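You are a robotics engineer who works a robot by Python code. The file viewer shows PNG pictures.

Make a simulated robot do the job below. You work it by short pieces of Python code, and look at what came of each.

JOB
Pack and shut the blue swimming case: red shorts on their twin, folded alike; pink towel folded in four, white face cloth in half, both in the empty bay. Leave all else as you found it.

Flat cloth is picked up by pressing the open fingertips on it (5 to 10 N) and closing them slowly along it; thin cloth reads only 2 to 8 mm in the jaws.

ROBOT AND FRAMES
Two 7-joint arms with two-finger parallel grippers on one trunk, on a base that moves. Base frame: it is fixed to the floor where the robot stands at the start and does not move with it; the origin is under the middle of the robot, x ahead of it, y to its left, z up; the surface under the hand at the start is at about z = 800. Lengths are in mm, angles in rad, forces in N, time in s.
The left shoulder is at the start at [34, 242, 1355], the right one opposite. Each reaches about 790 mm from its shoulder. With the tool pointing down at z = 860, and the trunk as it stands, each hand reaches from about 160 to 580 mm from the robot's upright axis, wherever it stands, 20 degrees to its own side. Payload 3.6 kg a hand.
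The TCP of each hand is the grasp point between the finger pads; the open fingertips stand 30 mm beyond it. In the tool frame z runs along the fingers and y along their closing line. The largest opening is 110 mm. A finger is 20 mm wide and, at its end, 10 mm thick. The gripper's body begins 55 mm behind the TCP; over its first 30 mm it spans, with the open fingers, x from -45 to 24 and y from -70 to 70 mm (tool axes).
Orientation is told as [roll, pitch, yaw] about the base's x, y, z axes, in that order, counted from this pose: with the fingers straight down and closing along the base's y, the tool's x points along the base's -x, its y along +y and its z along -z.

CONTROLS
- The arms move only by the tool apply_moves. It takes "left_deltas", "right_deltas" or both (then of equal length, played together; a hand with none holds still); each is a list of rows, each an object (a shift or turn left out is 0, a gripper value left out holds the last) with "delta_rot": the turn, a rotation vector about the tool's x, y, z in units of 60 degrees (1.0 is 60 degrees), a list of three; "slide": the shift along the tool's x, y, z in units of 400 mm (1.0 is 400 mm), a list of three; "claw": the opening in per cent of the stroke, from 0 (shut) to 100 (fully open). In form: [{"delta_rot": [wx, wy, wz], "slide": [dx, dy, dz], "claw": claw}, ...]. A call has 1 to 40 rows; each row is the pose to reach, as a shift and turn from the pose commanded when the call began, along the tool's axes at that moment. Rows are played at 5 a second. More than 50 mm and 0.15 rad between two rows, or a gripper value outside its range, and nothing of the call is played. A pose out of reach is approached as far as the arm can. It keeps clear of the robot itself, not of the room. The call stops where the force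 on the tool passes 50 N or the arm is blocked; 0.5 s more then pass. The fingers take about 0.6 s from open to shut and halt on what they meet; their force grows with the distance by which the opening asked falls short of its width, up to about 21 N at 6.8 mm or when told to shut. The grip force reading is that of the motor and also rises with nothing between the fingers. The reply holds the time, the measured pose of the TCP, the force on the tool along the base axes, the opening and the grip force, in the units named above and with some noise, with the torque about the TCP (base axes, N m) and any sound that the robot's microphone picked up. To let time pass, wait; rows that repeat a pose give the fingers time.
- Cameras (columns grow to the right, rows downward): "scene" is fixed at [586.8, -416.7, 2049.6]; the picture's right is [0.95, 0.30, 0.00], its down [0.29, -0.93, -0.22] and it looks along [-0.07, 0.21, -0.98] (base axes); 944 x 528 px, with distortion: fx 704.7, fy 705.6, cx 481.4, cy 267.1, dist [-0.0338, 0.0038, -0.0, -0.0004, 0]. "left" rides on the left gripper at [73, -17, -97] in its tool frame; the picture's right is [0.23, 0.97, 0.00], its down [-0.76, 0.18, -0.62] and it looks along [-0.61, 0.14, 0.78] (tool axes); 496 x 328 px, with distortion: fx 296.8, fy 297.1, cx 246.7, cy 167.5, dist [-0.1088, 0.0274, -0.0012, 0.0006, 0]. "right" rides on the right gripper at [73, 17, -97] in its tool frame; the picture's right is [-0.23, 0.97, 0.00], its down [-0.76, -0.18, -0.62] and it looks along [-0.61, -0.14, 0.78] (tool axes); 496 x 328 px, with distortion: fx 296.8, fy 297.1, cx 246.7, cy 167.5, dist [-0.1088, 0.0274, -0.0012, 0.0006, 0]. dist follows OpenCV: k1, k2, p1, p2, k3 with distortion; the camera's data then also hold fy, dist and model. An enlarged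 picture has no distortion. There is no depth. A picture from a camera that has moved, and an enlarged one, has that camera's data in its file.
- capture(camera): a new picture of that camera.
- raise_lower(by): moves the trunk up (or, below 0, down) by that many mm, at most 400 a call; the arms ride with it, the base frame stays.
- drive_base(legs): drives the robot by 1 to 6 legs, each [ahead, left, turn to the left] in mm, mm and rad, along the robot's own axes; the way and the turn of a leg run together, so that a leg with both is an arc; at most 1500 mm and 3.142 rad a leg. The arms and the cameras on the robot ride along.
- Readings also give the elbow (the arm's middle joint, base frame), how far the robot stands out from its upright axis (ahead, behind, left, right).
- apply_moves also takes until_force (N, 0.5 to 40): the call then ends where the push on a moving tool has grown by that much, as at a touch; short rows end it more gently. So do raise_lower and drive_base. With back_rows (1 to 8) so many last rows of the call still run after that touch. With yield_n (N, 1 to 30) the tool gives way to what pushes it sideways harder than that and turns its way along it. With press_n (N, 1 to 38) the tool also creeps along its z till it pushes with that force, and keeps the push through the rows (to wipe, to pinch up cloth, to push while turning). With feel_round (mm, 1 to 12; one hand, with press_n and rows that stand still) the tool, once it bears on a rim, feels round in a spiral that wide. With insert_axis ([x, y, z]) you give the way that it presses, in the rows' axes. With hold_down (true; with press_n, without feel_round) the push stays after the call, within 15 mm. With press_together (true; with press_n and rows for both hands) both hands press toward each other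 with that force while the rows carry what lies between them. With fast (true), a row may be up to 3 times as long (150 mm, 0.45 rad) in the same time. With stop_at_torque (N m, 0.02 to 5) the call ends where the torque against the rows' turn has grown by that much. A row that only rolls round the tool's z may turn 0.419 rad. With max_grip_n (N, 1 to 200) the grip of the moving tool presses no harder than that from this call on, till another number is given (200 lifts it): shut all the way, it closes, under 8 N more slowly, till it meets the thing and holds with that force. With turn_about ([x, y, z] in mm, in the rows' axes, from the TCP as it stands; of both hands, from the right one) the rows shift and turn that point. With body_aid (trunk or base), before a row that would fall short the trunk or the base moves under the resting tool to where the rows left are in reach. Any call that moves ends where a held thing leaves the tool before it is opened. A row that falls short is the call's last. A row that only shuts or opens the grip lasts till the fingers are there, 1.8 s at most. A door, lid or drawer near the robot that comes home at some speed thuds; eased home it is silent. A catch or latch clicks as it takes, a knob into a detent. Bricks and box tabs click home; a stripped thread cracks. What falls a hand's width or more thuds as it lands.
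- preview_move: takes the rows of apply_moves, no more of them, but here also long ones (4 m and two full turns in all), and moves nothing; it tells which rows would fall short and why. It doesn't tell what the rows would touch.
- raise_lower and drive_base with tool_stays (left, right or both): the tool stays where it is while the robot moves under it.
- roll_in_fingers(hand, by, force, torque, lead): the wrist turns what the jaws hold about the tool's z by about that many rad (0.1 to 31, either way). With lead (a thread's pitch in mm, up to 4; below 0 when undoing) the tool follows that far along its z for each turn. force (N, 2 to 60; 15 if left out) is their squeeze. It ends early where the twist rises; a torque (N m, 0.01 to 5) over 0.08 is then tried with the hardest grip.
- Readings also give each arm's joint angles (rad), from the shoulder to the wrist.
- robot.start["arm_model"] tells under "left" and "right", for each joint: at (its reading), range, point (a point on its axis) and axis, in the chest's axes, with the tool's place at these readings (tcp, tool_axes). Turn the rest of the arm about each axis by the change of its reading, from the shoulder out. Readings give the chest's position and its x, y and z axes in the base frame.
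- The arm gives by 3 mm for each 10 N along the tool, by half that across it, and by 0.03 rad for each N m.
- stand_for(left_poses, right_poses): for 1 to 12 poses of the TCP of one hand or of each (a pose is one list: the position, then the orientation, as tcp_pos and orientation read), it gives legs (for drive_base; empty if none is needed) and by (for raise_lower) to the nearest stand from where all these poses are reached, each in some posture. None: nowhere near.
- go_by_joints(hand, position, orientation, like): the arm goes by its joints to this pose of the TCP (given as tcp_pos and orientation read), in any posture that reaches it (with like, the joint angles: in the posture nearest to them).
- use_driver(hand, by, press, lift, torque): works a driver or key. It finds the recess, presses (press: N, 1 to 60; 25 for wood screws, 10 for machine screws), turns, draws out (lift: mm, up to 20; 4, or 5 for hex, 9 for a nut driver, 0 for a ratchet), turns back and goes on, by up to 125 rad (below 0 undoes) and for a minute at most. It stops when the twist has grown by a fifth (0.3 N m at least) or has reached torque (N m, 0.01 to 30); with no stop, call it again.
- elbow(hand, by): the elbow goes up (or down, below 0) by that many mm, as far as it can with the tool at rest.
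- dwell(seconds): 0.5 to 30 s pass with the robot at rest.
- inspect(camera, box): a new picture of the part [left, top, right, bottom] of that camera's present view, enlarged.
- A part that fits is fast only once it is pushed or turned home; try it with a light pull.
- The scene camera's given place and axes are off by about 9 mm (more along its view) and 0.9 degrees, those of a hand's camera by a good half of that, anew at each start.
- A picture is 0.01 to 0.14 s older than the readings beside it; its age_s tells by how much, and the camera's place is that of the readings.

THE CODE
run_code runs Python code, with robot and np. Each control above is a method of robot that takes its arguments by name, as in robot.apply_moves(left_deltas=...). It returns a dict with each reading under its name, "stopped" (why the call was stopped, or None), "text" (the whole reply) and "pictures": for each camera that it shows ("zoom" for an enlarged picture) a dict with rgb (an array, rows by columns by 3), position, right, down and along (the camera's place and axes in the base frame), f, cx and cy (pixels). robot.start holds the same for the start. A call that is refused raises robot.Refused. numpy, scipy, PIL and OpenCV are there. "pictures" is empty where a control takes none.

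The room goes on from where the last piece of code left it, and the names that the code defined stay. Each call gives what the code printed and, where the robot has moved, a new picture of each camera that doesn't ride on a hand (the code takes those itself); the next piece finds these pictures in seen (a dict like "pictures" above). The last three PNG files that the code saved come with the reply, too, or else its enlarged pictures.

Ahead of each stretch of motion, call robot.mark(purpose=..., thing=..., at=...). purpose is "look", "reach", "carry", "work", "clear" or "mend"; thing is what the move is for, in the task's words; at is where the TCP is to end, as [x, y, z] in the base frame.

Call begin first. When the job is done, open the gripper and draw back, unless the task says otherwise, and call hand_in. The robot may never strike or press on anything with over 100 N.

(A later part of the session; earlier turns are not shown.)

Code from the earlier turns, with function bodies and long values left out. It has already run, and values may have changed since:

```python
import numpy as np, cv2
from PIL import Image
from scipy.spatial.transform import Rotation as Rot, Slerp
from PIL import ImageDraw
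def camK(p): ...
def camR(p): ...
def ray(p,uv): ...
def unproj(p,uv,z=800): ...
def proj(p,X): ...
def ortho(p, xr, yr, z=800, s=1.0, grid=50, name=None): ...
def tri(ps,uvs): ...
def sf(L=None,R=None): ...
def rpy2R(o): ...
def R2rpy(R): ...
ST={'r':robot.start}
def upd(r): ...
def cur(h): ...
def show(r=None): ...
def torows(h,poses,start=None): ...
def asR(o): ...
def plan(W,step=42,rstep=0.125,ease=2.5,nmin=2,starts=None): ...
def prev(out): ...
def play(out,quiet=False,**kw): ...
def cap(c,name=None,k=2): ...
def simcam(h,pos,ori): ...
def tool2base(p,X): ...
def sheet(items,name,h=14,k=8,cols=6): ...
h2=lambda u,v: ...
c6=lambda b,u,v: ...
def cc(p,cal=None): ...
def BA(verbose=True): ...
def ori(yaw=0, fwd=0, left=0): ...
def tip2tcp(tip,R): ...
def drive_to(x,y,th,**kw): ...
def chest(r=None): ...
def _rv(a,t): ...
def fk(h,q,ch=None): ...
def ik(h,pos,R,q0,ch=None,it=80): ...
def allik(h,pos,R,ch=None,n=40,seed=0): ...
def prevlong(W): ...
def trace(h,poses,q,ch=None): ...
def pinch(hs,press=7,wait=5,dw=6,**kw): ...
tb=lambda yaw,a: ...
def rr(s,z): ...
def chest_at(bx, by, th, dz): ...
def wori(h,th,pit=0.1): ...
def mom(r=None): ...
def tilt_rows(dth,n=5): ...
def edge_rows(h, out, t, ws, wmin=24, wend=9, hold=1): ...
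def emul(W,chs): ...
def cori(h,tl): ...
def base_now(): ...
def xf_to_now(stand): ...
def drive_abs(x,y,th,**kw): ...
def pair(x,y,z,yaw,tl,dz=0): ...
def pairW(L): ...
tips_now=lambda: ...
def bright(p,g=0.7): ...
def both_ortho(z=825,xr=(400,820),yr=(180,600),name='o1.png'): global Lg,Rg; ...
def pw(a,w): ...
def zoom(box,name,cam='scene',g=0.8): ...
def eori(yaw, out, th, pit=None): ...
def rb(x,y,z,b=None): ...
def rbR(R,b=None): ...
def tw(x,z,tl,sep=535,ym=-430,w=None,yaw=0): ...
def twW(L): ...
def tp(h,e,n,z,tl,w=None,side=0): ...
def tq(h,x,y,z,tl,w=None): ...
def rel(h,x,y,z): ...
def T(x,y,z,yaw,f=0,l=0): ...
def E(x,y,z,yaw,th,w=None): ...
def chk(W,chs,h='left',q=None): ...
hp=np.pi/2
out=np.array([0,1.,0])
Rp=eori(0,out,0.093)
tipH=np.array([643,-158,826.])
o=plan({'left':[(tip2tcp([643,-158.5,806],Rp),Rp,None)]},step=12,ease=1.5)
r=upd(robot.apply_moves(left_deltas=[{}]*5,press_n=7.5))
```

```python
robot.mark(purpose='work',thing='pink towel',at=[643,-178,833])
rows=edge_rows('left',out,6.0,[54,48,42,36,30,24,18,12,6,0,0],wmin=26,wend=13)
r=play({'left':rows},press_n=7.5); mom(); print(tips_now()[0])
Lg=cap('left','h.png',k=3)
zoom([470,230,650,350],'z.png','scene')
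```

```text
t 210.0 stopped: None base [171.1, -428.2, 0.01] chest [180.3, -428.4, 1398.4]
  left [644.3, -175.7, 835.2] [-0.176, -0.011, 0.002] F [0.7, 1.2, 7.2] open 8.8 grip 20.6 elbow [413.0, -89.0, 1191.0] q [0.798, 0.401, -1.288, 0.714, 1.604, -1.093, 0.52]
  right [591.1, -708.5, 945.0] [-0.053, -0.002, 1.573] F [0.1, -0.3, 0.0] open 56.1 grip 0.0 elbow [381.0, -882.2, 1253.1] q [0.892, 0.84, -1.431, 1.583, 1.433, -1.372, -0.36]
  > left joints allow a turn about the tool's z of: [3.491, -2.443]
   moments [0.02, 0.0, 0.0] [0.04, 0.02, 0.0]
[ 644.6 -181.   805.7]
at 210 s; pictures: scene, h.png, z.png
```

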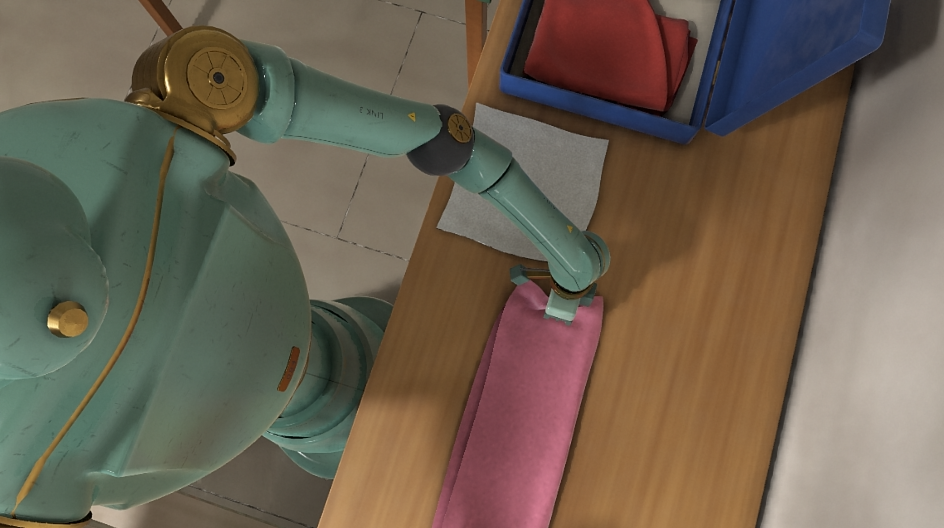

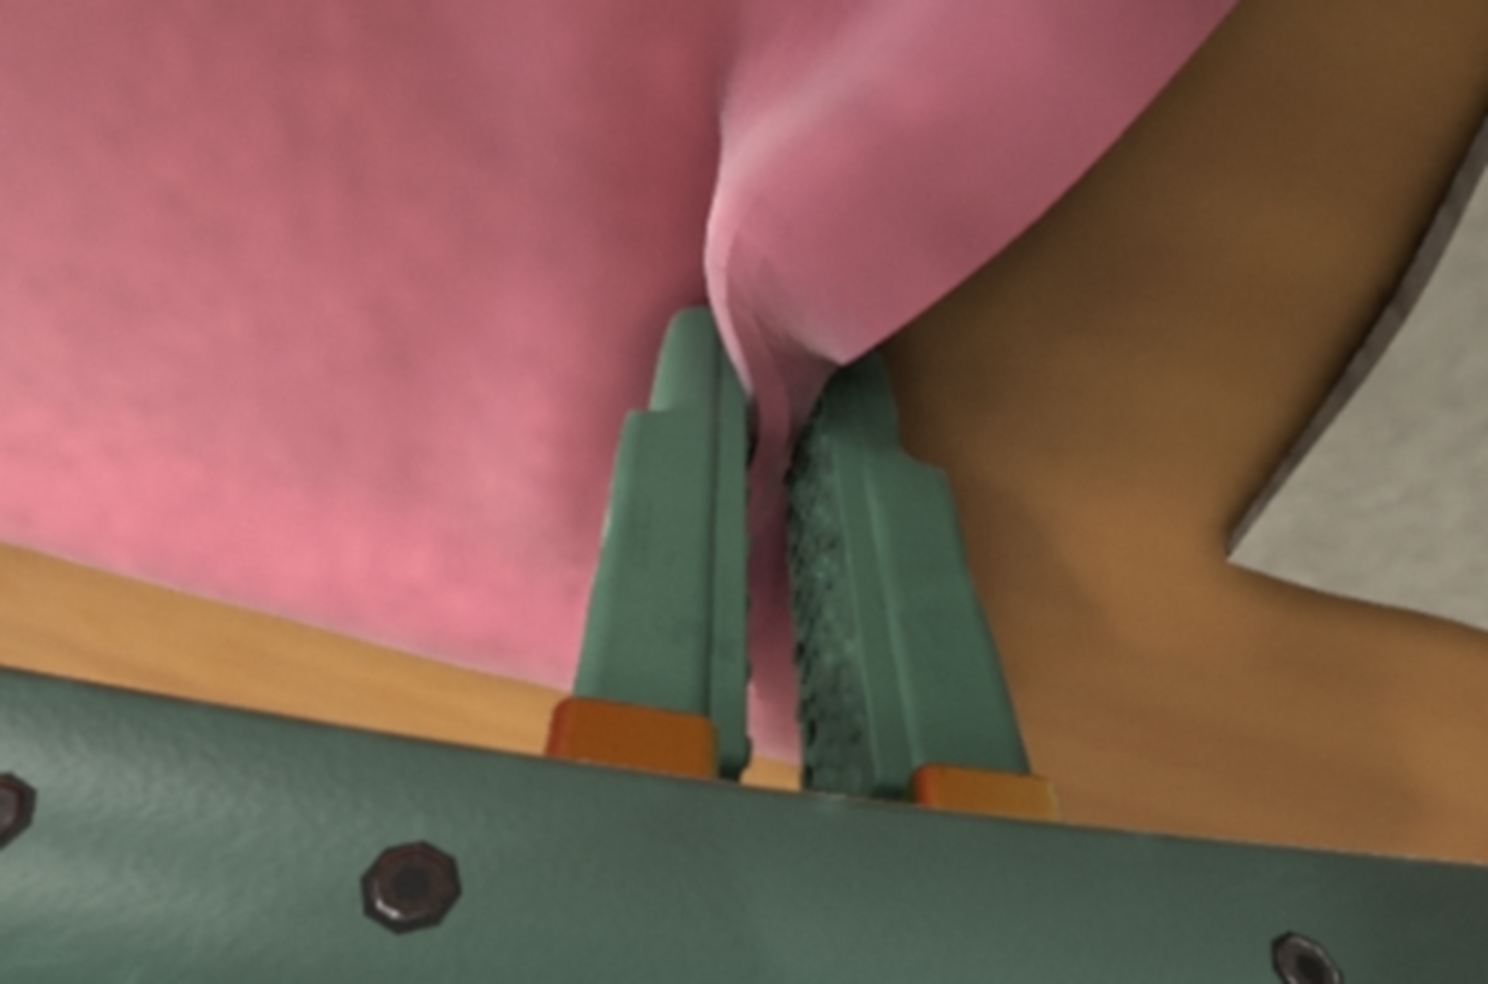

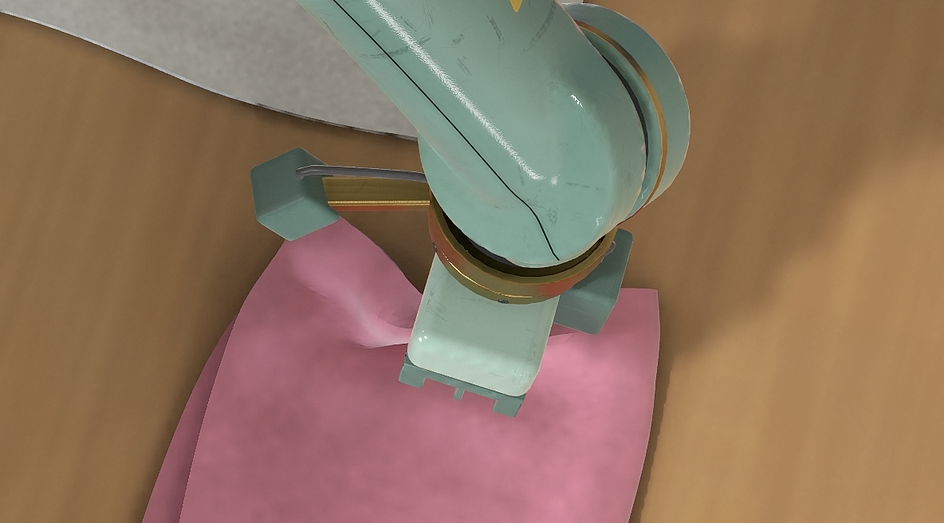

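```python
robot.mark(purpose='carry',thing='pink towel',at=[643,-250,1090])
o=plan({'left':[E(644,-190,860,0,0.1),E(643,-250,1060,0,0.0)]},step=36)
r=prev(o)
if 'every row' in r['text']:
    play(o); mom()
    Lg=cap('left','h.png',k=2)
    zoom([420,200,720,400],'z.png','scene')
```

```text
9 rows; every row is in reach
t 212.4 stopped: None base [171.0, -428.2, 0.01] chest [181.1, -428.5, 1397.8]
  left [642.0, -251.3, 1086.4] [0.003, 0.002, -0.003] F [0.0, -0.6, -0.8] open 6.5 grip 15.5 elbow [455.9, -32.1, 1306.0] q [1.241, 0.602, -1.445, 1.581, 1.848, -1.815, 1.531]
  right [591.4, -708.5, 944.9] [-0.05, -0.002, 1.572] F [0.2, 0.0, 0.0] open 56.1 grip 0.1 elbow [380.9, -882.1, 1252.0] q [0.894, 0.841, -1.431, 1.587, 1.433, -1.374, -0.358]
  > left joints allow a turn about the tool's z of: [4.538, -1.571]
   moments [0.01, -0.01, -0.02] [0.0, 0.04, 0.0]
at 213 s; pictures: scene, h.png, z.png
```

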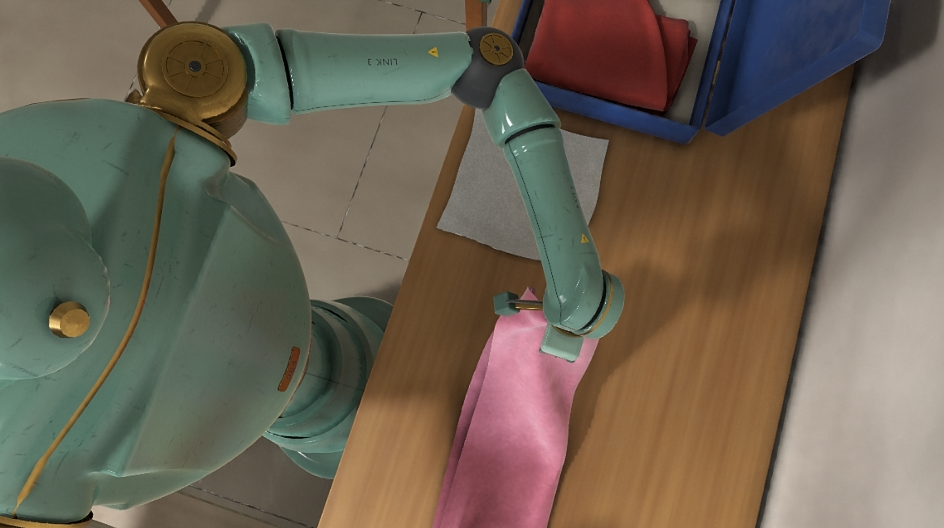

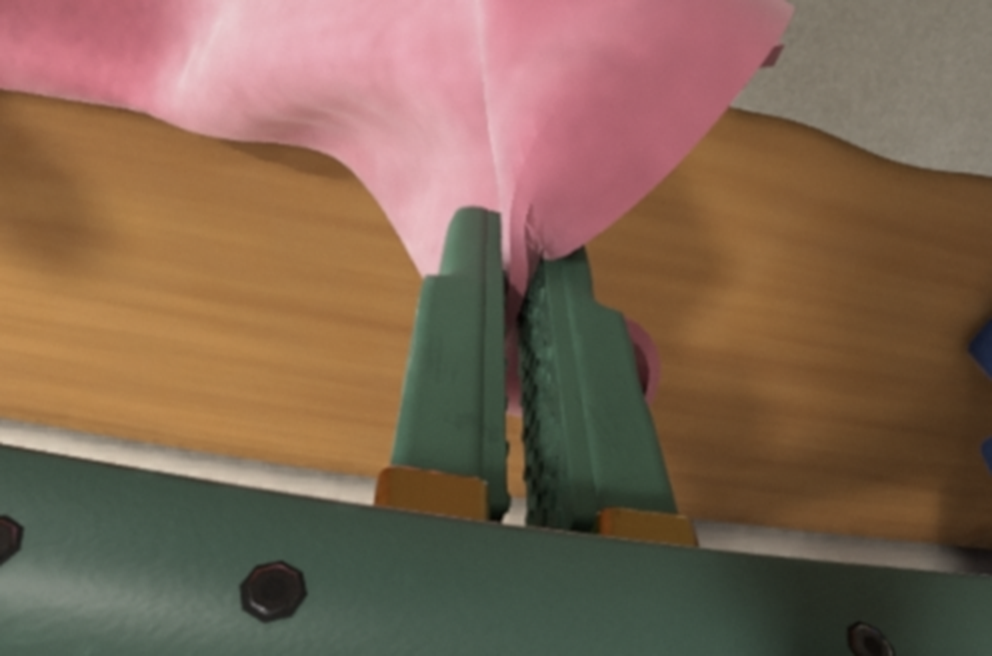

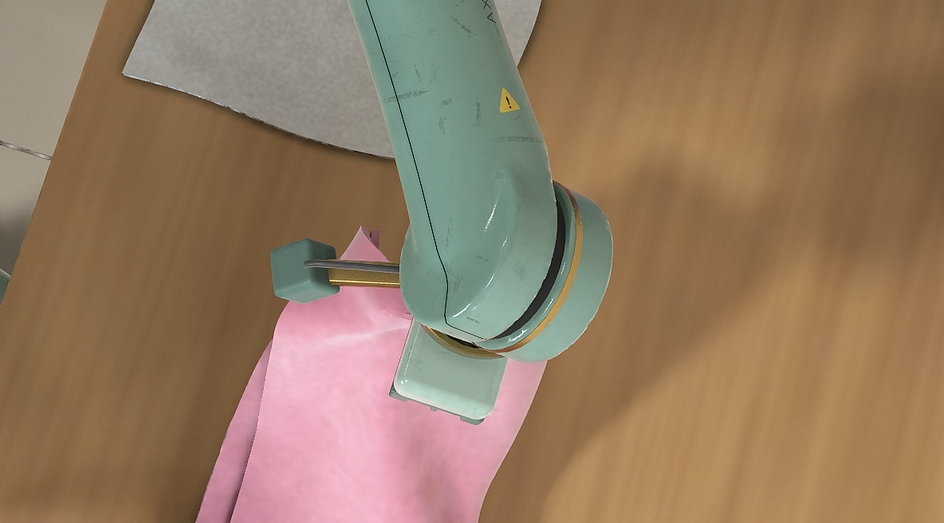

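```python
STB=(205,120,-0.1)
X=xf_to_now(STB)
pe,Re,_=E(745,663,1450,-hp,-0.7); pe,Re=X(pe,Re); print(pe.round())
robot.mark(purpose='carry',thing='pink towel',at=pe.round().tolist())
o=plan({'left':[E(643,-282,1260,-0.03,-0.1),E(645,-288,1375,-0.25,-0.3),E(670,-200,1447,-0.9,-0.6),(pe,Re,None)]},step=34,rstep=0.11,ease=4)
r=prev(o)
if 'every row' in r['text']:
    play(o); mom()
    Lg=cap('left'); Rg=cap('right')
    Image.fromarray(np.hstack([Lg['rgb'],Rg['rgb']])).resize((1984,656),Image.LANCZOS).save('h.png')
```

```text
[ 632.  167. 1473.]
31 rows; every row is in reach
t 219.2 stopped: None base [171.0, -428.2, 0.01] chest [181.0, -428.3, 1398.2]
  left [633.2, 167.2, 1472.9] [0.697, -0.003, -1.466] F [0.1, -0.5, -0.9] open 5.9 grip 14.5 elbow [299.9, 108.1, 1427.1] q [1.695, 1.299, -0.887, 1.3, 1.995, -1.993, -0.895]
  right [591.4, -708.5, 944.9] [-0.05, -0.002, 1.572] F [0.4, 0.1, -0.1] open 56.1 grip 0.1 elbow [380.9, -882.1, 1252.0] q [0.892, 0.841, -1.431, 1.585, 1.433, -1.372, -0.358]
  > left joints allow a turn about the tool's z of: [2.094, -3.84]
   moments [-0.01, 0.06, 0.09] [-0.01, 0.06, 0.01]
at 220 s; pictures: scene, h.png
```

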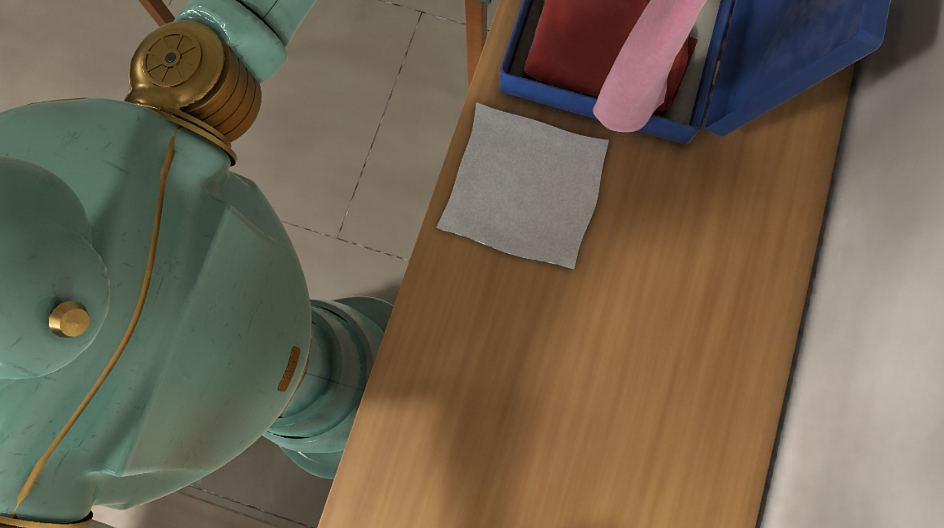

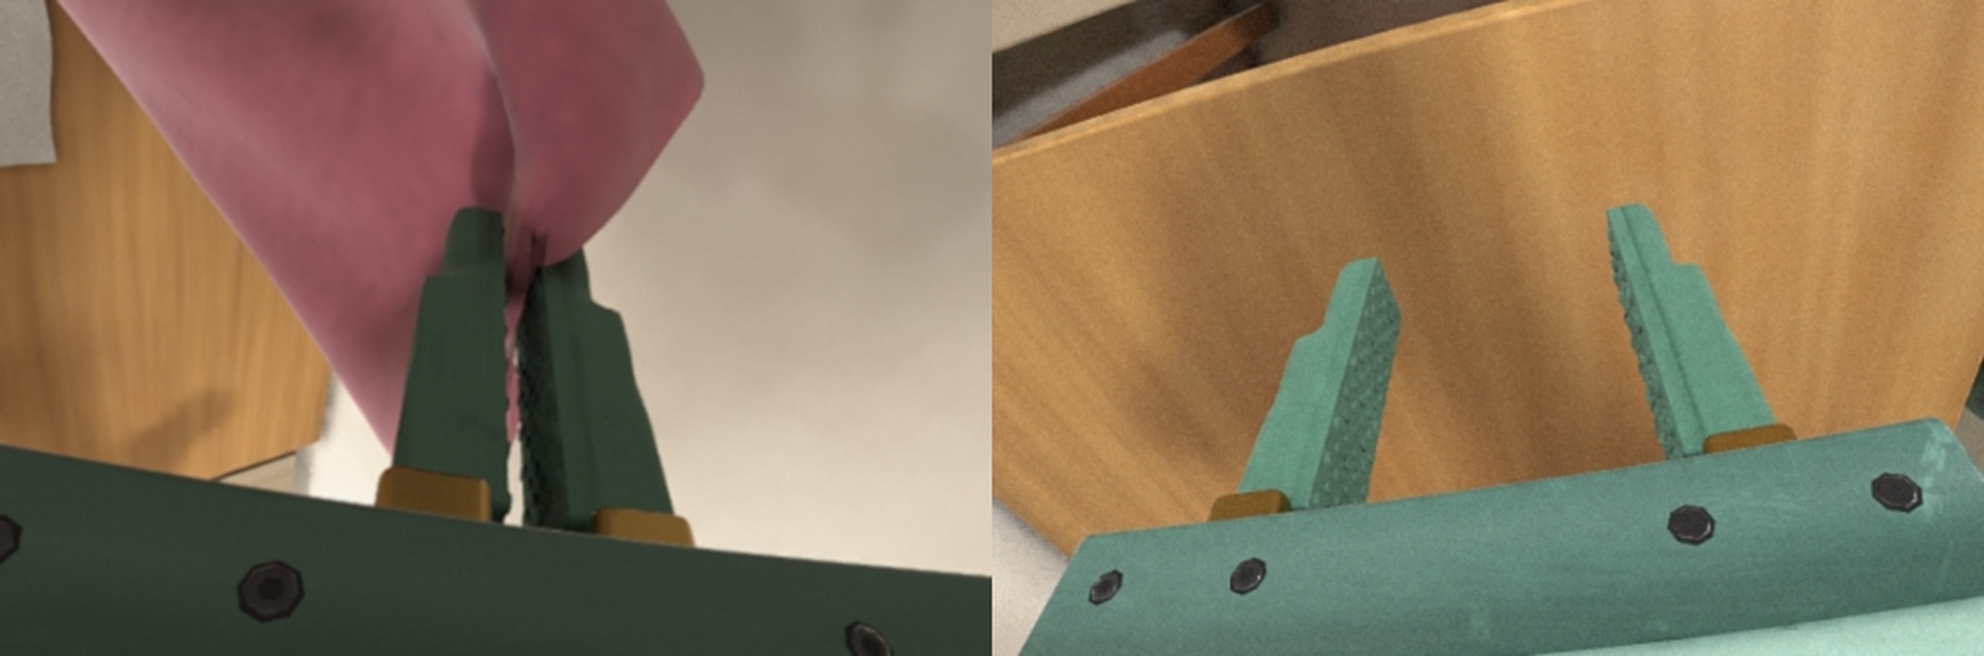

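```python
zoom([540,0,780,150],'z.png','scene')
S1=cap('scene')
for z in (880,900,920):
    print(z,unproj(cc(S1),[(594,110),(600,124),(622,132),(641,128),(652,113)],z).round().tolist())
print(tips_now()[0])
```

```text
880 [[603.0, 171.0, 880.0], [620.0, 149.0, 880.0], [662.0, 146.0, 880.0], [692.0, 164.0, 880.0], [704.0, 198.0, 880.0]]
900 [[602.0, 161.0, 900.0], [620.0, 139.0, 900.0], [661.0, 136.0, 900.0], [690.0, 154.0, 900.0], [702.0, 188.0, 900.0]]
920 [[602.0, 151.0, 920.0], [619.0, 129.0, 920.0], [659.0, 127.0, 920.0], [689.0, 144.0, 920.0], [700.0, 177.0, 920.0]]
[ 652.4  169.1 1449.9]
at 223 s; pictures: z.png
```

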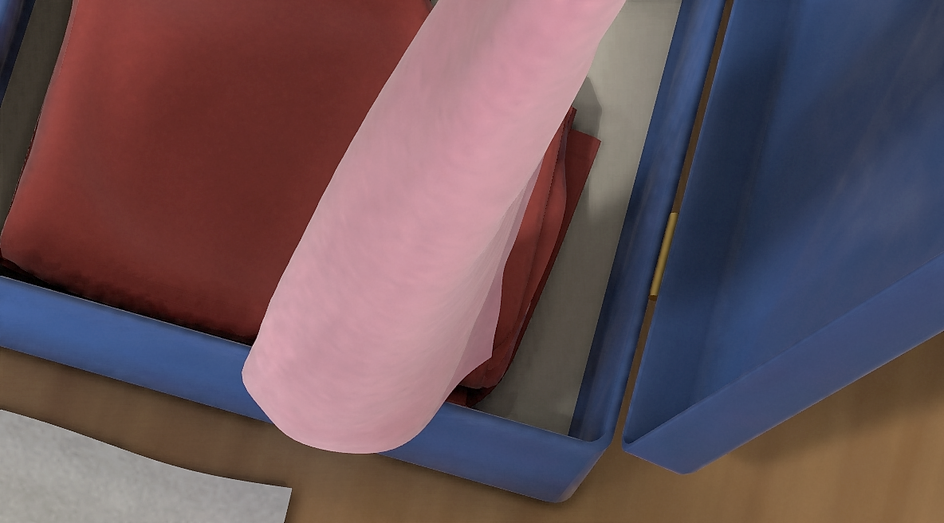

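```python
robot.mark(purpose='carry',thing='pink towel',at=[726,663,1473])
r=drive_abs(208,120,-0.1)
print(tips_now())
Lg=cap('left'); Rg=cap('right')
Image.fromarray(np.hstack([Lg['rgb'],Rg['rgb']])).resize((1984,656),Image.LANCZOS).save('h.png')
```

```text
t 226.9 stopped: None base [210.7, 128.8, -0.101] chest [217.4, 125.6, 1398.2]
  left [731.3, 668.8, 1472.7] [0.695, -0.002, -1.574] F [0.1, -0.6, -0.9] open 5.9 grip 13.9 elbow [394.1, 647.1, 1427.0] q [1.695, 1.299, -0.888, 1.302, 1.995, -1.995, -0.894]
  right [595.1, -196.7, 944.9] [-0.051, -0.002, 1.465] F [0.1, -0.4, 0.0] open 56.1 grip 0.0 elbow [368.0, -346.1, 1252.0] q [0.892, 0.84, -1.431, 1.585, 1.433, -1.372, -0.358]
base [208.048, 126.553, -0.102]
[array([ 750.5,  668.7, 1449.7]), array([ 596.6, -196.8,  914.9])]
at 227 s; pictures: scene, h.png
```

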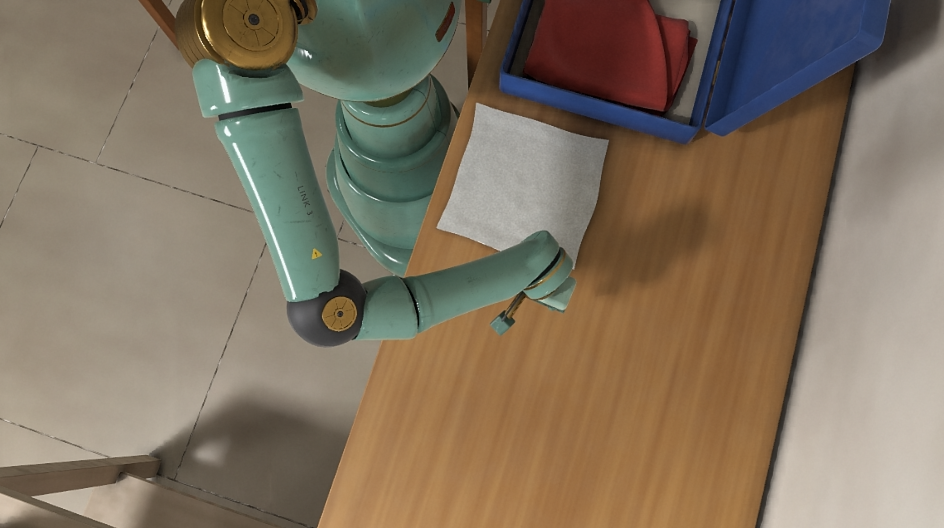

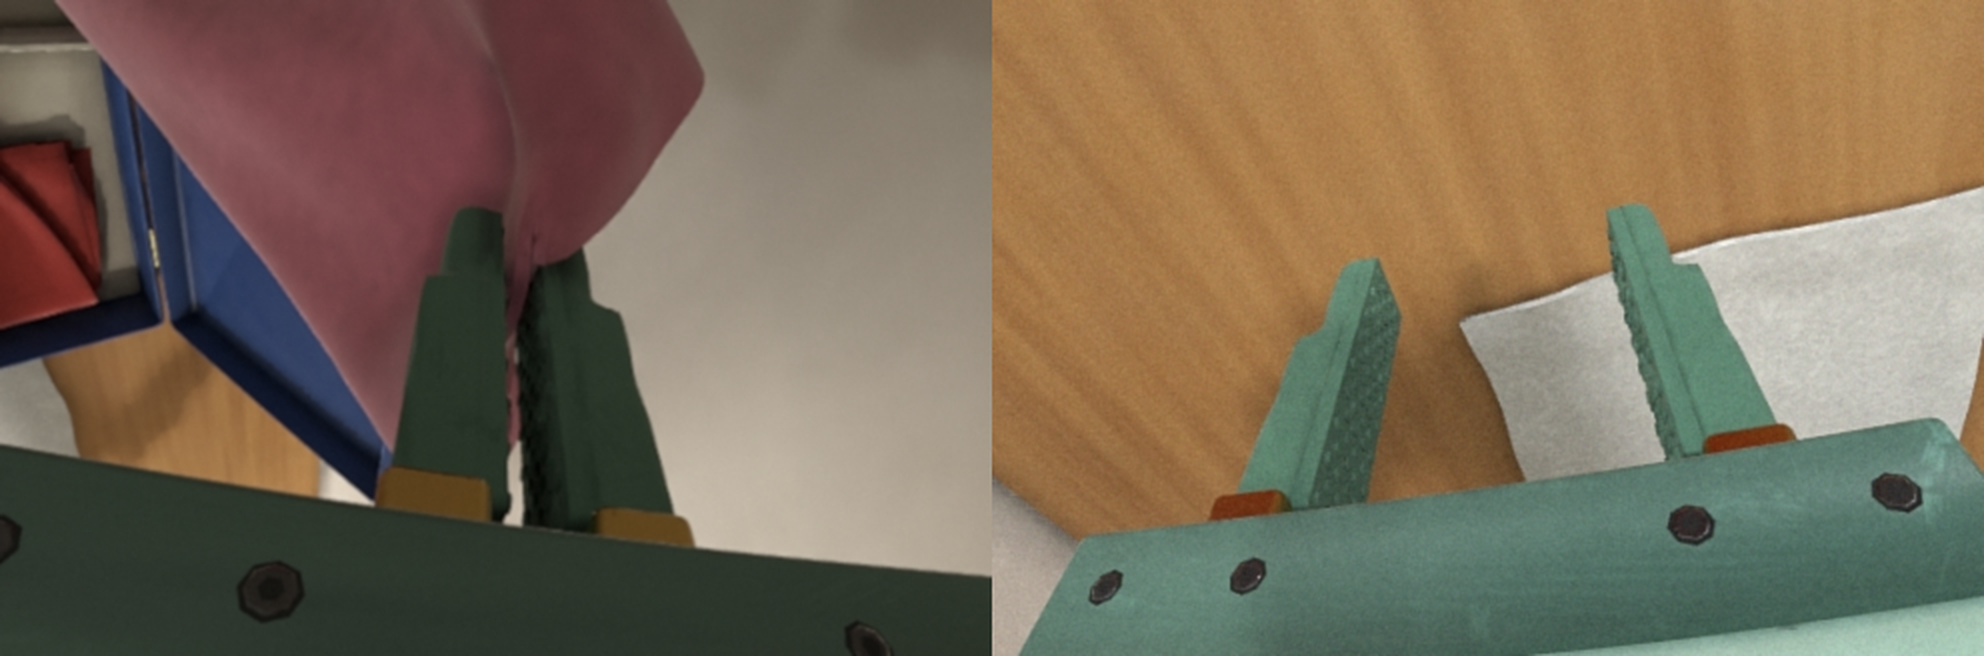

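```python
Rv=ori(np.pi/2+0.1,0.05,0.55); pv=np.array([590,250,1260.])
robot.mark(purpose='look',thing='empty bay',at=pv.tolist())
pL,RL,_=E(712,660,1445,-hp,-0.65)
o=plan({'left':[((cur('left')[0]+pL)/2,RL,None),(pL,RL,None)],'right':[([595,-20,1130],ori(hp,0.03,0.3),85),(pv,Rv,105)]},step=46,ease=3)
r=prev(o)
if 'every row' in r['text']:
    play(o)
    Rg=cap('right'); Image.fromarray(Rg['rgb'][::-1,::-1]).resize((1488,984),Image.LANCZOS).save('h.png')
```

```text
15 rows; every row is in reach
t 231.0 stopped: None base [210.6, 128.5, -0.101] chest [217.6, 126.5, 1398.0]
  left [693.9, 661.0, 1468.8] [0.654, 0.0, -1.576] F [0.2, -0.3, -0.9] open 5.9 grip 14.3 elbow [366.1, 659.1, 1423.1] q [1.691, 1.398, -0.901, 1.456, 2.108, -2.073, -0.778]
  right [589.8, 250.7, 1259.7] [-0.115, -0.538, 1.702] F [-0.2, -0.3, 0.0] open 105.0 grip 0.1 elbow [521.9, -124.0, 1353.0] q [1.428, 0.012, -1.314, 1.623, 1.862, -1.524, 0.243]
  > left joints allow a turn about the tool's z of: [2.269, -3.84]
  > right joints allow a turn about the tool's z of: [3.665, -3.316]
at 231 s; pictures: scene, h.png
```

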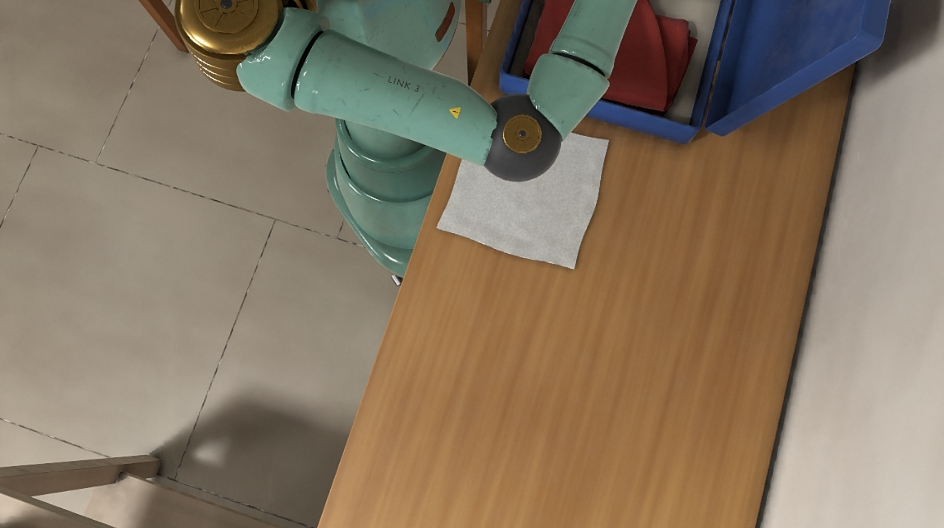

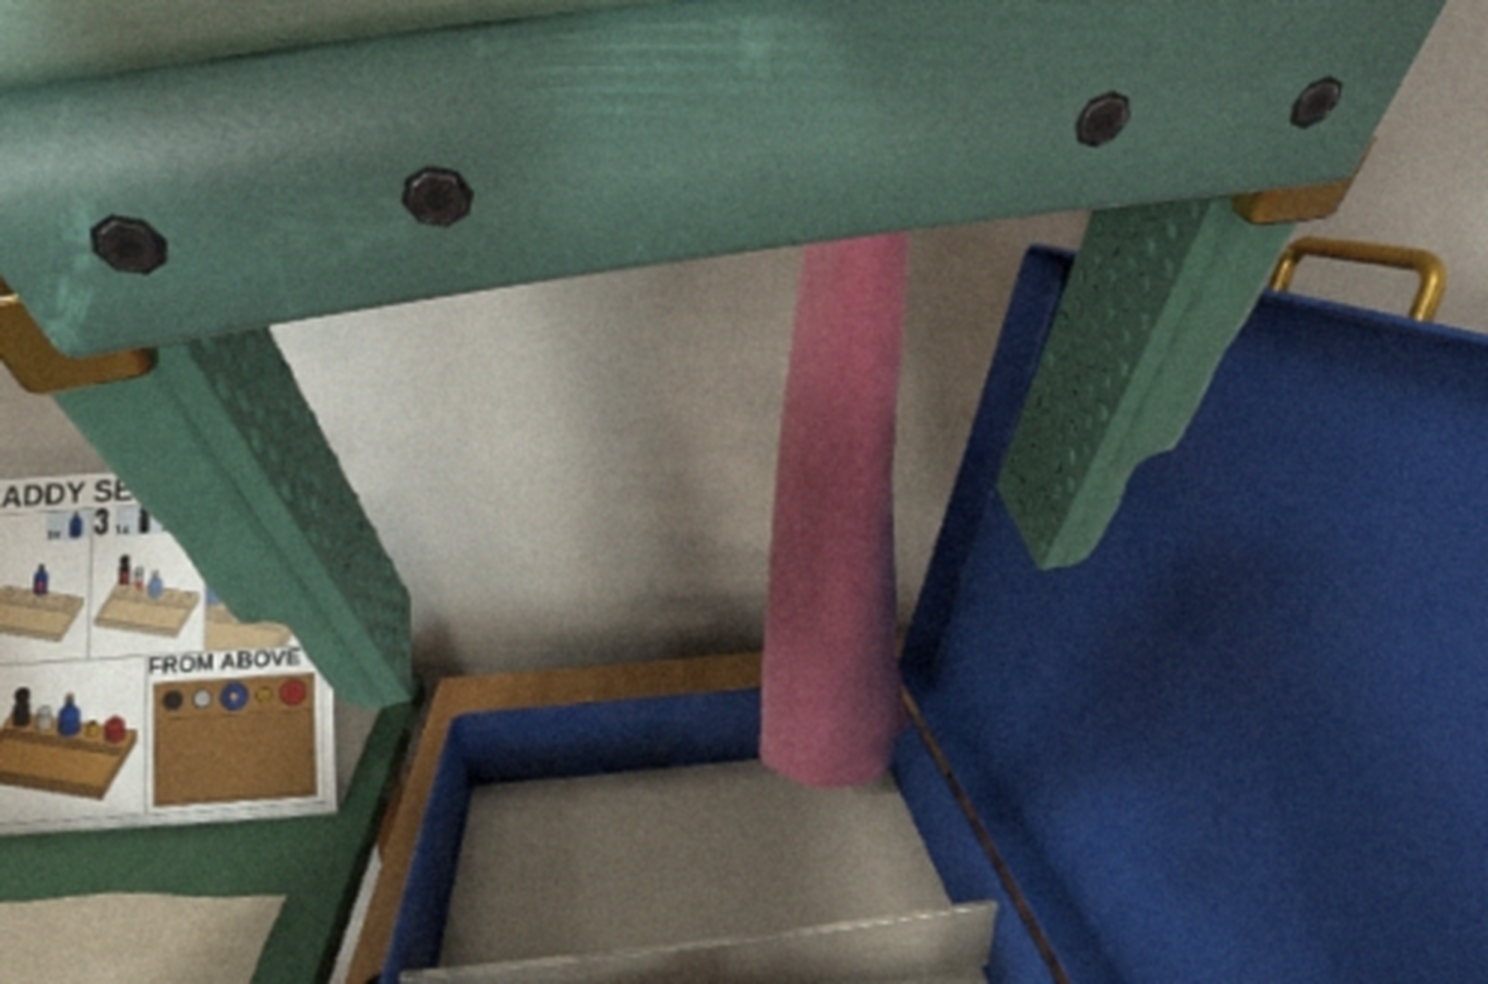

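```python
Rg=cap('right')
f3=lambda u,v:((1488-u)/3-0.5,(984-v)/3-0.5)
def rayy(p,uv,y):
    a=unproj(p,[uv],800)[0]; c=np.array(p['position']); t=(y-c[1])/(a[1]-c[1]); return c+t*(a-c)
def zflip(box,name,cam='right'):
    r=robot.inspect(camera=cam,box=list(box)); p=dict(r['pictures']['zoom']); p['cam']=cam
    Image.fromarray(p['rgb'][::-1,::-1]).save(name); return p
Z1=zflip([170,40,270,140],'z.png')
print(Z1['rgb'].shape)
for y in (590,610,630): print(y,rayy(cc(Rg),f3(830,785),y).round(),rayy(cc(Rg),f3(762,755),y+45).round(),rayy(cc(Rg),f3(895,760),y+45).round())
print(unproj(cc(Rg),[f3(472,785),f3(892,765),f3(945,900)],804).round(), unproj(cc(Rg),[f3(455,717),f3(403,972),f3(995,905)],868).round())
```

```text
(324, 496, 3)
590 [686. 590. 919.] [648. 635. 913.] [744. 635. 897.]
610 [691. 610. 902.] [651. 655. 897.] [751. 655. 881.]
630 [696. 630. 885.] [654. 675. 882.] [757. 675. 865.]
[[417. 767. 804.]
 [777. 744. 804.]
 [773. 590. 804.]] [[410. 776. 868.]
 [422. 520. 868.]
 [778. 522. 868.]]
at 232 s; pictures: z.png
```

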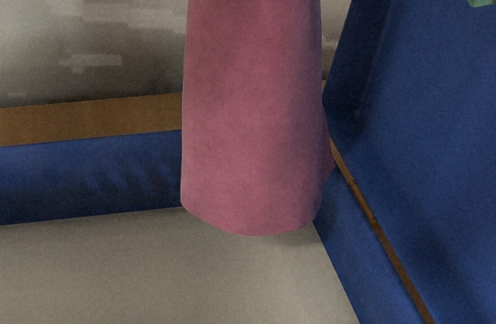

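```python
fz=lambda u,v:(495-u,323-v)
for y in (700,725,750): print(y,rayy(cc(Z1),fz(335,162),y).round())
for y in (590,600,610): print(y,rayy(cc(Z1),fz(250,235),y).round())
# rear rim inner edge / hinge
print(unproj(cc(Z1),[fz(333,150),fz(420,315)],873).round(),unproj(cc(Z1),[fz(316,225),fz(358,320)],804).round())
Z2=zflip([60,0,400,222],'z.png')
Image.fromarray(Z2['rgb'][::-1,::-1]).resize((1488,972),Image.LANCZOS).save('z.png')
```

```text
700 [776. 700. 885.]
725 [785. 725. 867.]
750 [794. 750. 849.]
590 [687. 590. 919.]
600 [689. 600. 911.]
610 [692. 610. 902.]
[[785. 732. 873.]
 [786. 559. 873.]] [[774. 731. 804.]
 [775. 629. 804.]]
at 232 s; pictures: z.png
```

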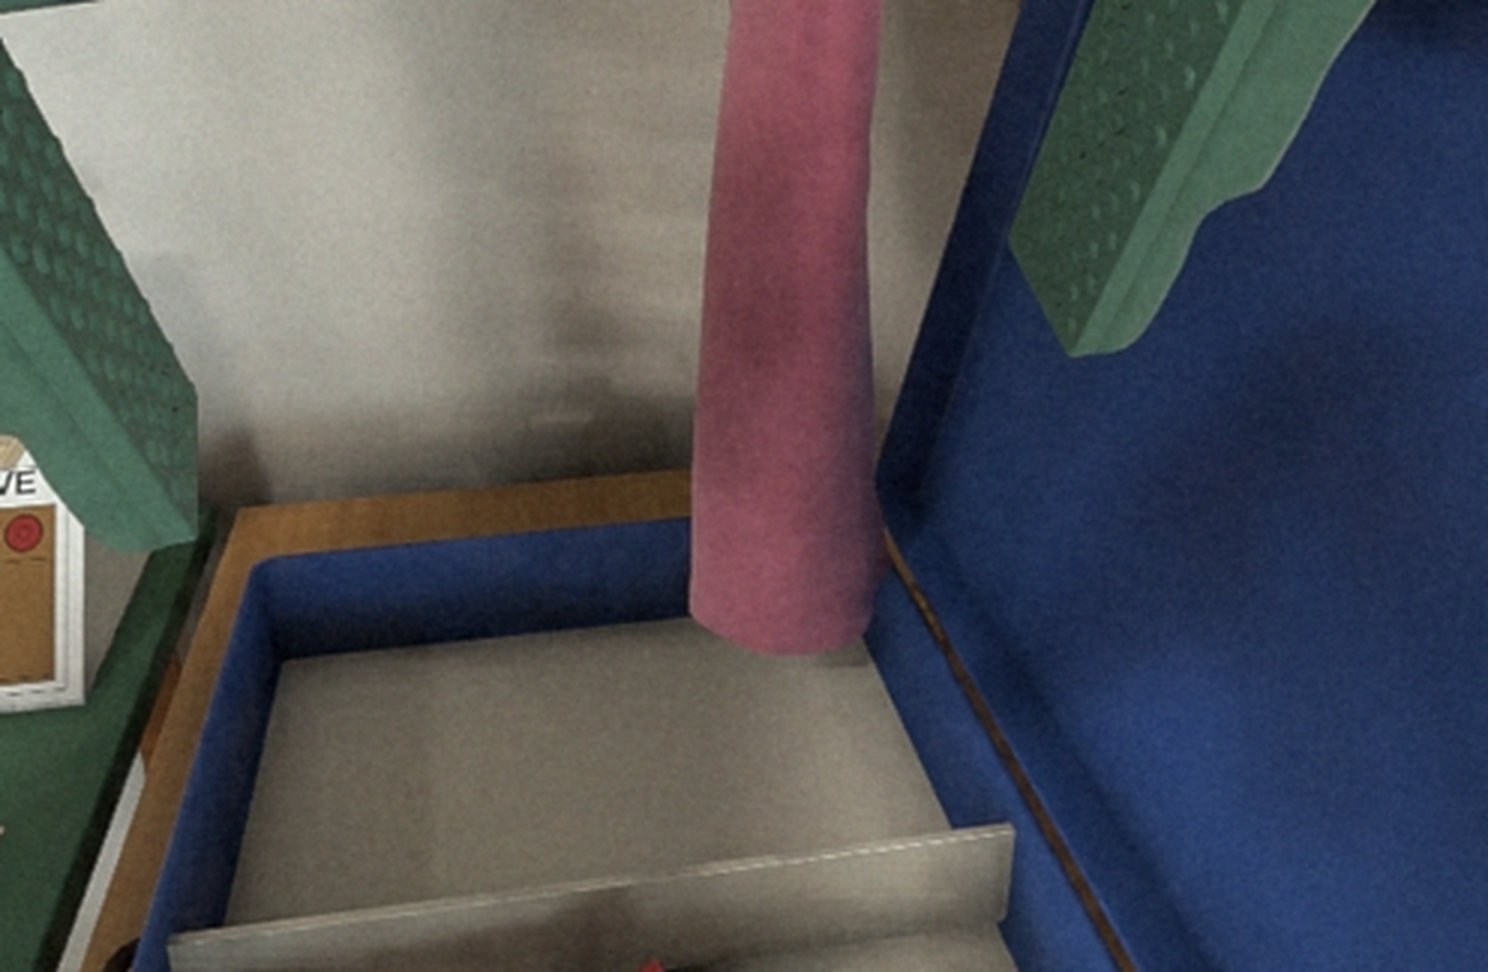

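```python
def relcam(p,t0,a0,t1,a1):
    q=dict(cc(p)); M=Rot.from_rotvec([0,0,a1-a0]).as_matrix()
    q['position']=np.array(t1)+M@(np.array(q['position'])-t0)
    for k in ('right','down','along'): q[k]=M@np.array(q[k])
    return q
tl=tips_now()[0]; print(tl)
Sx=relcam(S1,np.array([652.4,169.1,1449.9]),-1.466,tl,-1.576)
# zoom box was [540,0,780,150] -> shown with aspect fixed
Zs=None
for name,uvS,uvR in [('corner',(665,97),fz(335,162)),('bulge',(621,132),fz(250,235))]:
    print(name,tri([Sx,cc(Z1)],[uvS,uvR]))
Image.fromarray(S1['rgb'][0:150,560:740]).resize((1080,900),Image.BICUBIC).save('z.png')
```

```text
[ 712.2  660.9 1445. ]
corner (array([785.5, 724.6, 867.1]), [np.float64(0.5533622292317502), np.float64(0.5533622292314235)])
bulge (array([707.9, 637.7, 877.2]), [np.float64(9.42749514526489), np.float64(9.427495145264793)])
at 232 s; pictures: z.png
```

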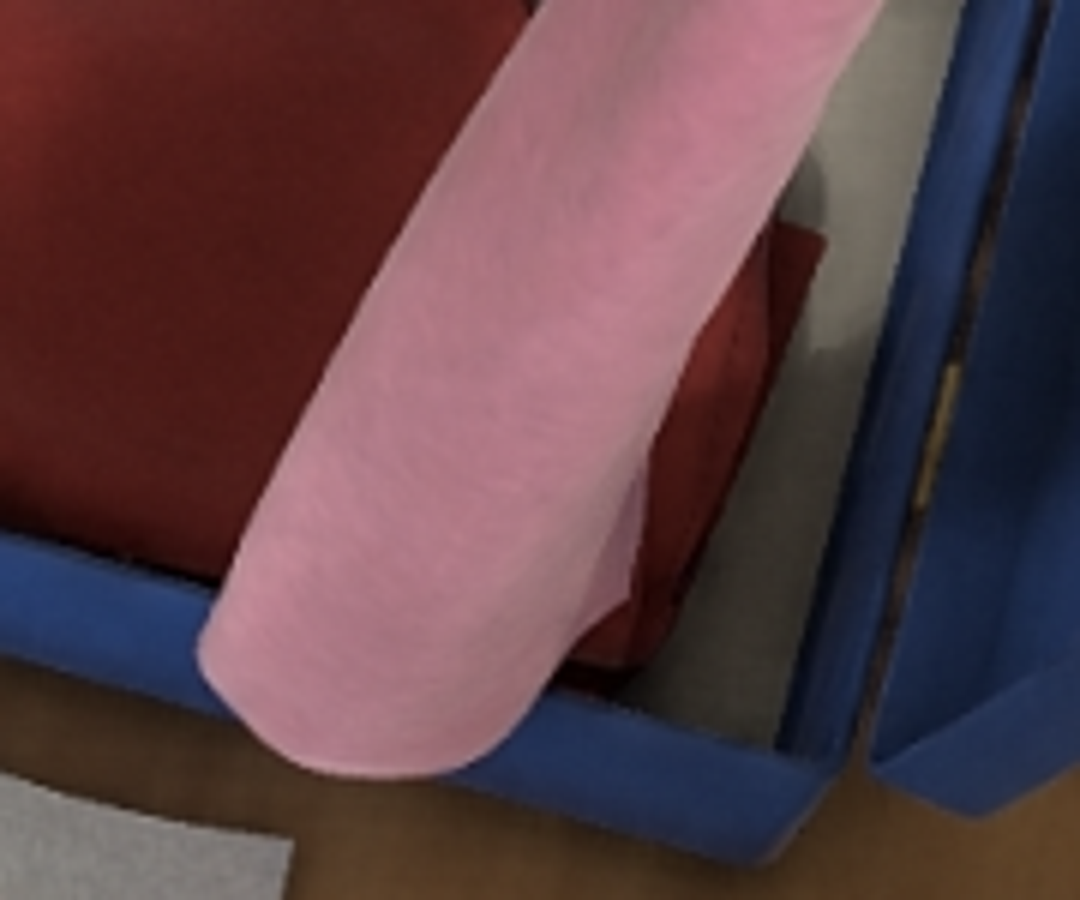

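```python
robot.mark(purpose='carry',thing='pink towel',at=[668,652,1407])
o=plan({'left':[E(686,652,1445,-hp,-0.65)]},step=14,ease=2)
play(o,quiet=True)
r=upd(robot.raise_lower(by=-60)); show(); print(tips_now())
def view(name='z.png',box=(60,0,400,222)):
    r=robot.inspect(camera='right',box=list(box)); p=dict(r['pictures']['zoom']); p['cam']='right'
    im=(255*(p['rgb'][::-1,::-1]/255.)**0.8).astype(np.uint8)
    Image.fromarray(im).resize((1488,972),Image.LANCZOS).save(name); return p
g3=lambda u,v:((1488-u)/3-0.5,(972-v)/3-0.5)
Z3=view()
```

```text
t 234.7 stopped: None base [210.7, 128.5, -0.101] chest [225.2, 125.4, 1338.1]
  left [667.3, 651.5, 1409.3] [0.646, -0.002, -1.565] F [0.2, -0.8, -0.9] open 5.9 grip 14.5 elbow [351.9, 664.9, 1353.0] q [1.449, 1.466, -0.593, 1.592, 2.192, -2.169, -0.656]
  right [589.7, 250.3, 1200.6] [-0.117, -0.54, 1.7] F [-0.6, 0.2, 0.1] open 105.0 grip 0.0 elbow [533.1, -130.8, 1318.0] q [1.539, 0.033, -1.412, 1.651, 1.888, -1.398, 0.237]
[array([ 685.4,  651.6, 1385.3]), array([ 591.2,  265.9, 1175. ])]
at 235 s; pictures: scene, z.png
```

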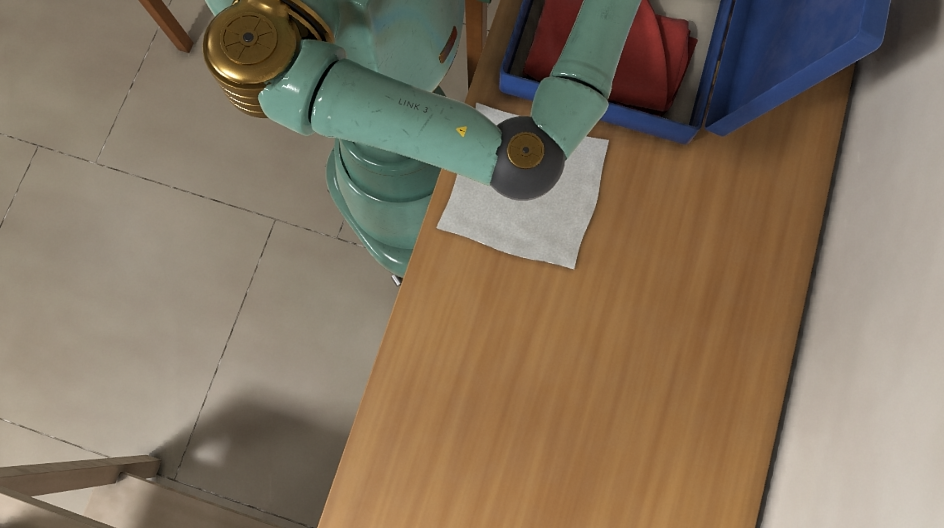

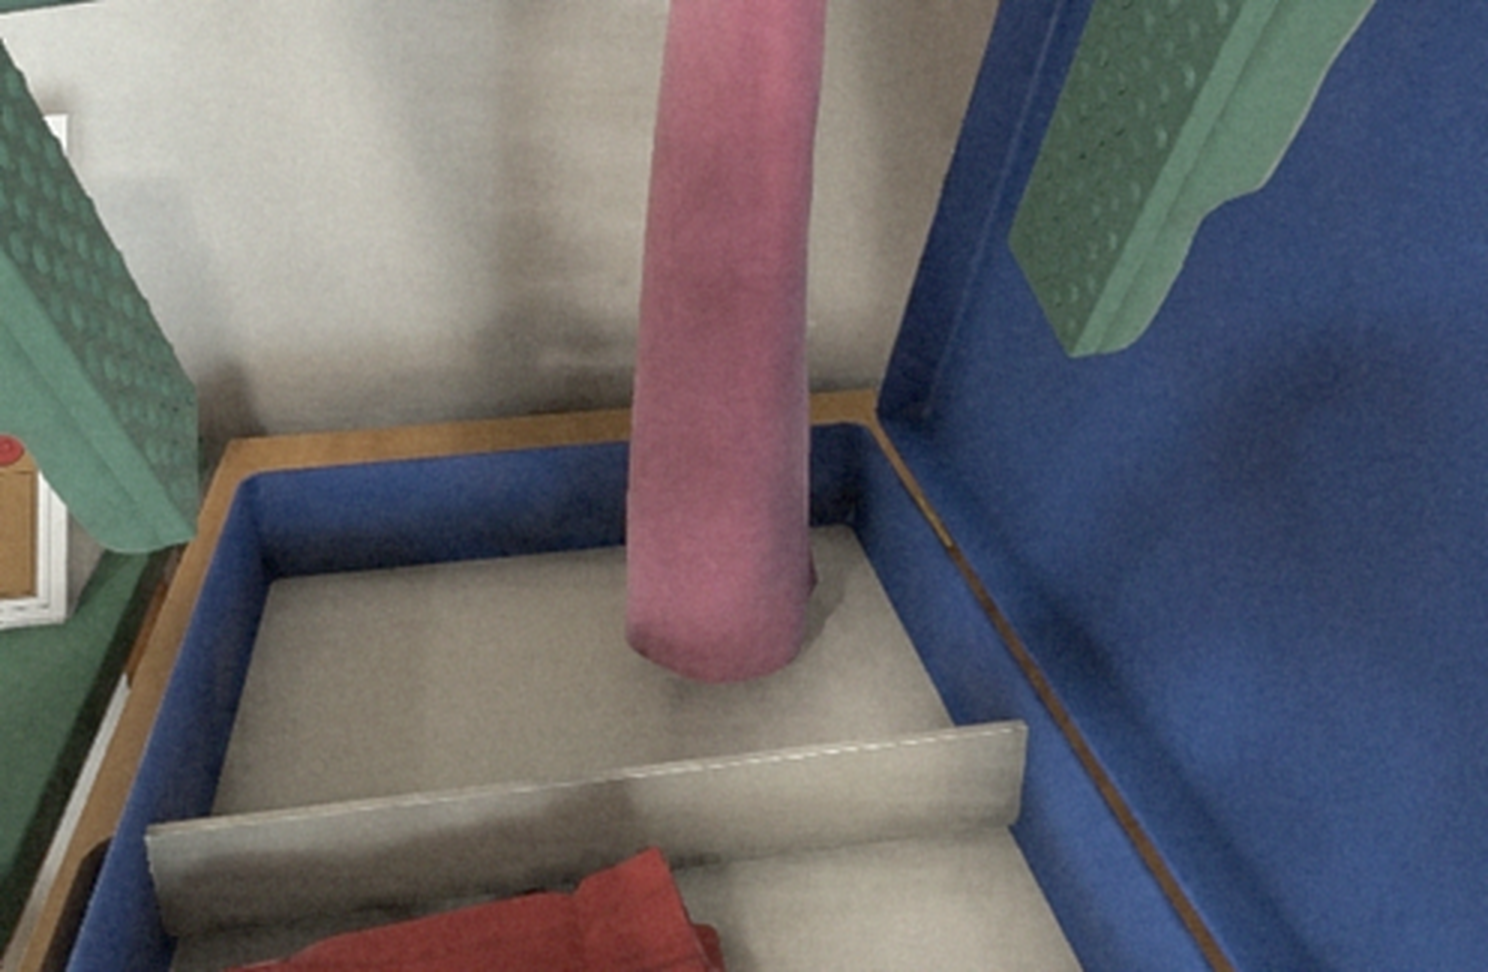

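```python
for z in (810,825,840): print(z,unproj(cc(Z3),[g3(725,682),g3(628,640),g3(803,630),g3(816,577)],z).round().tolist())
print('floor',unproj(cc(Z3),[g3(272,580),g3(850,525),g3(952,722),g3(215,812)],804).round().tolist())
robot.mark(purpose='work',thing='pink towel',at=[800,655,1407])
o=plan({'left':[E(820,655,1385,-hp,-0.7)]},step=22,ease=3)
r=prev(o)
if 'every row' in r['text']:
    play(o); Z4=view()
```

```text
810 [[668.0, 633.0, 810.0], [621.0, 673.0, 810.0], [717.0, 667.0, 810.0], [735.0, 712.0, 810.0]]
825 [[664.0, 616.0, 825.0], [620.0, 654.0, 825.0], [712.0, 649.0, 825.0], [730.0, 692.0, 825.0]]
840 [[661.0, 599.0, 840.0], [618.0, 636.0, 840.0], [707.0, 630.0, 840.0], [724.0, 672.0, 840.0]]
floor [[418.0, 765.0, 804.0], [772.0, 770.0, 804.0], [775.0, 595.0, 804.0], [422.0, 589.0, 804.0]]
9 rows; every row is in reach
t 237.4 stopped: None base [210.6, 128.5, -0.101] chest [225.9, 125.5, 1337.8]
  left [801.3, 654.3, 1407.6] [0.7, -0.002, -1.573] F [-0.1, -0.5, -0.8] open 5.9 grip 14.2 elbow [473.8, 600.0, 1355.8] q [1.583, 1.009, -0.536, 1.066, 1.714, -2.093, -0.962]
  right [590.1, 250.5, 1200.0] [-0.115, -0.539, 1.7] F [0.0, -0.3, 0.2] open 105.0 grip 0.0 elbow [533.1, -130.8, 1318.0] q [1.541, 0.033, -1.412, 1.653, 1.888, -1.4, 0.239]
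  > left joints allow a turn about the tool's z of: [1.92, -4.014]
at 238 s; pictures: scene, z.png
```

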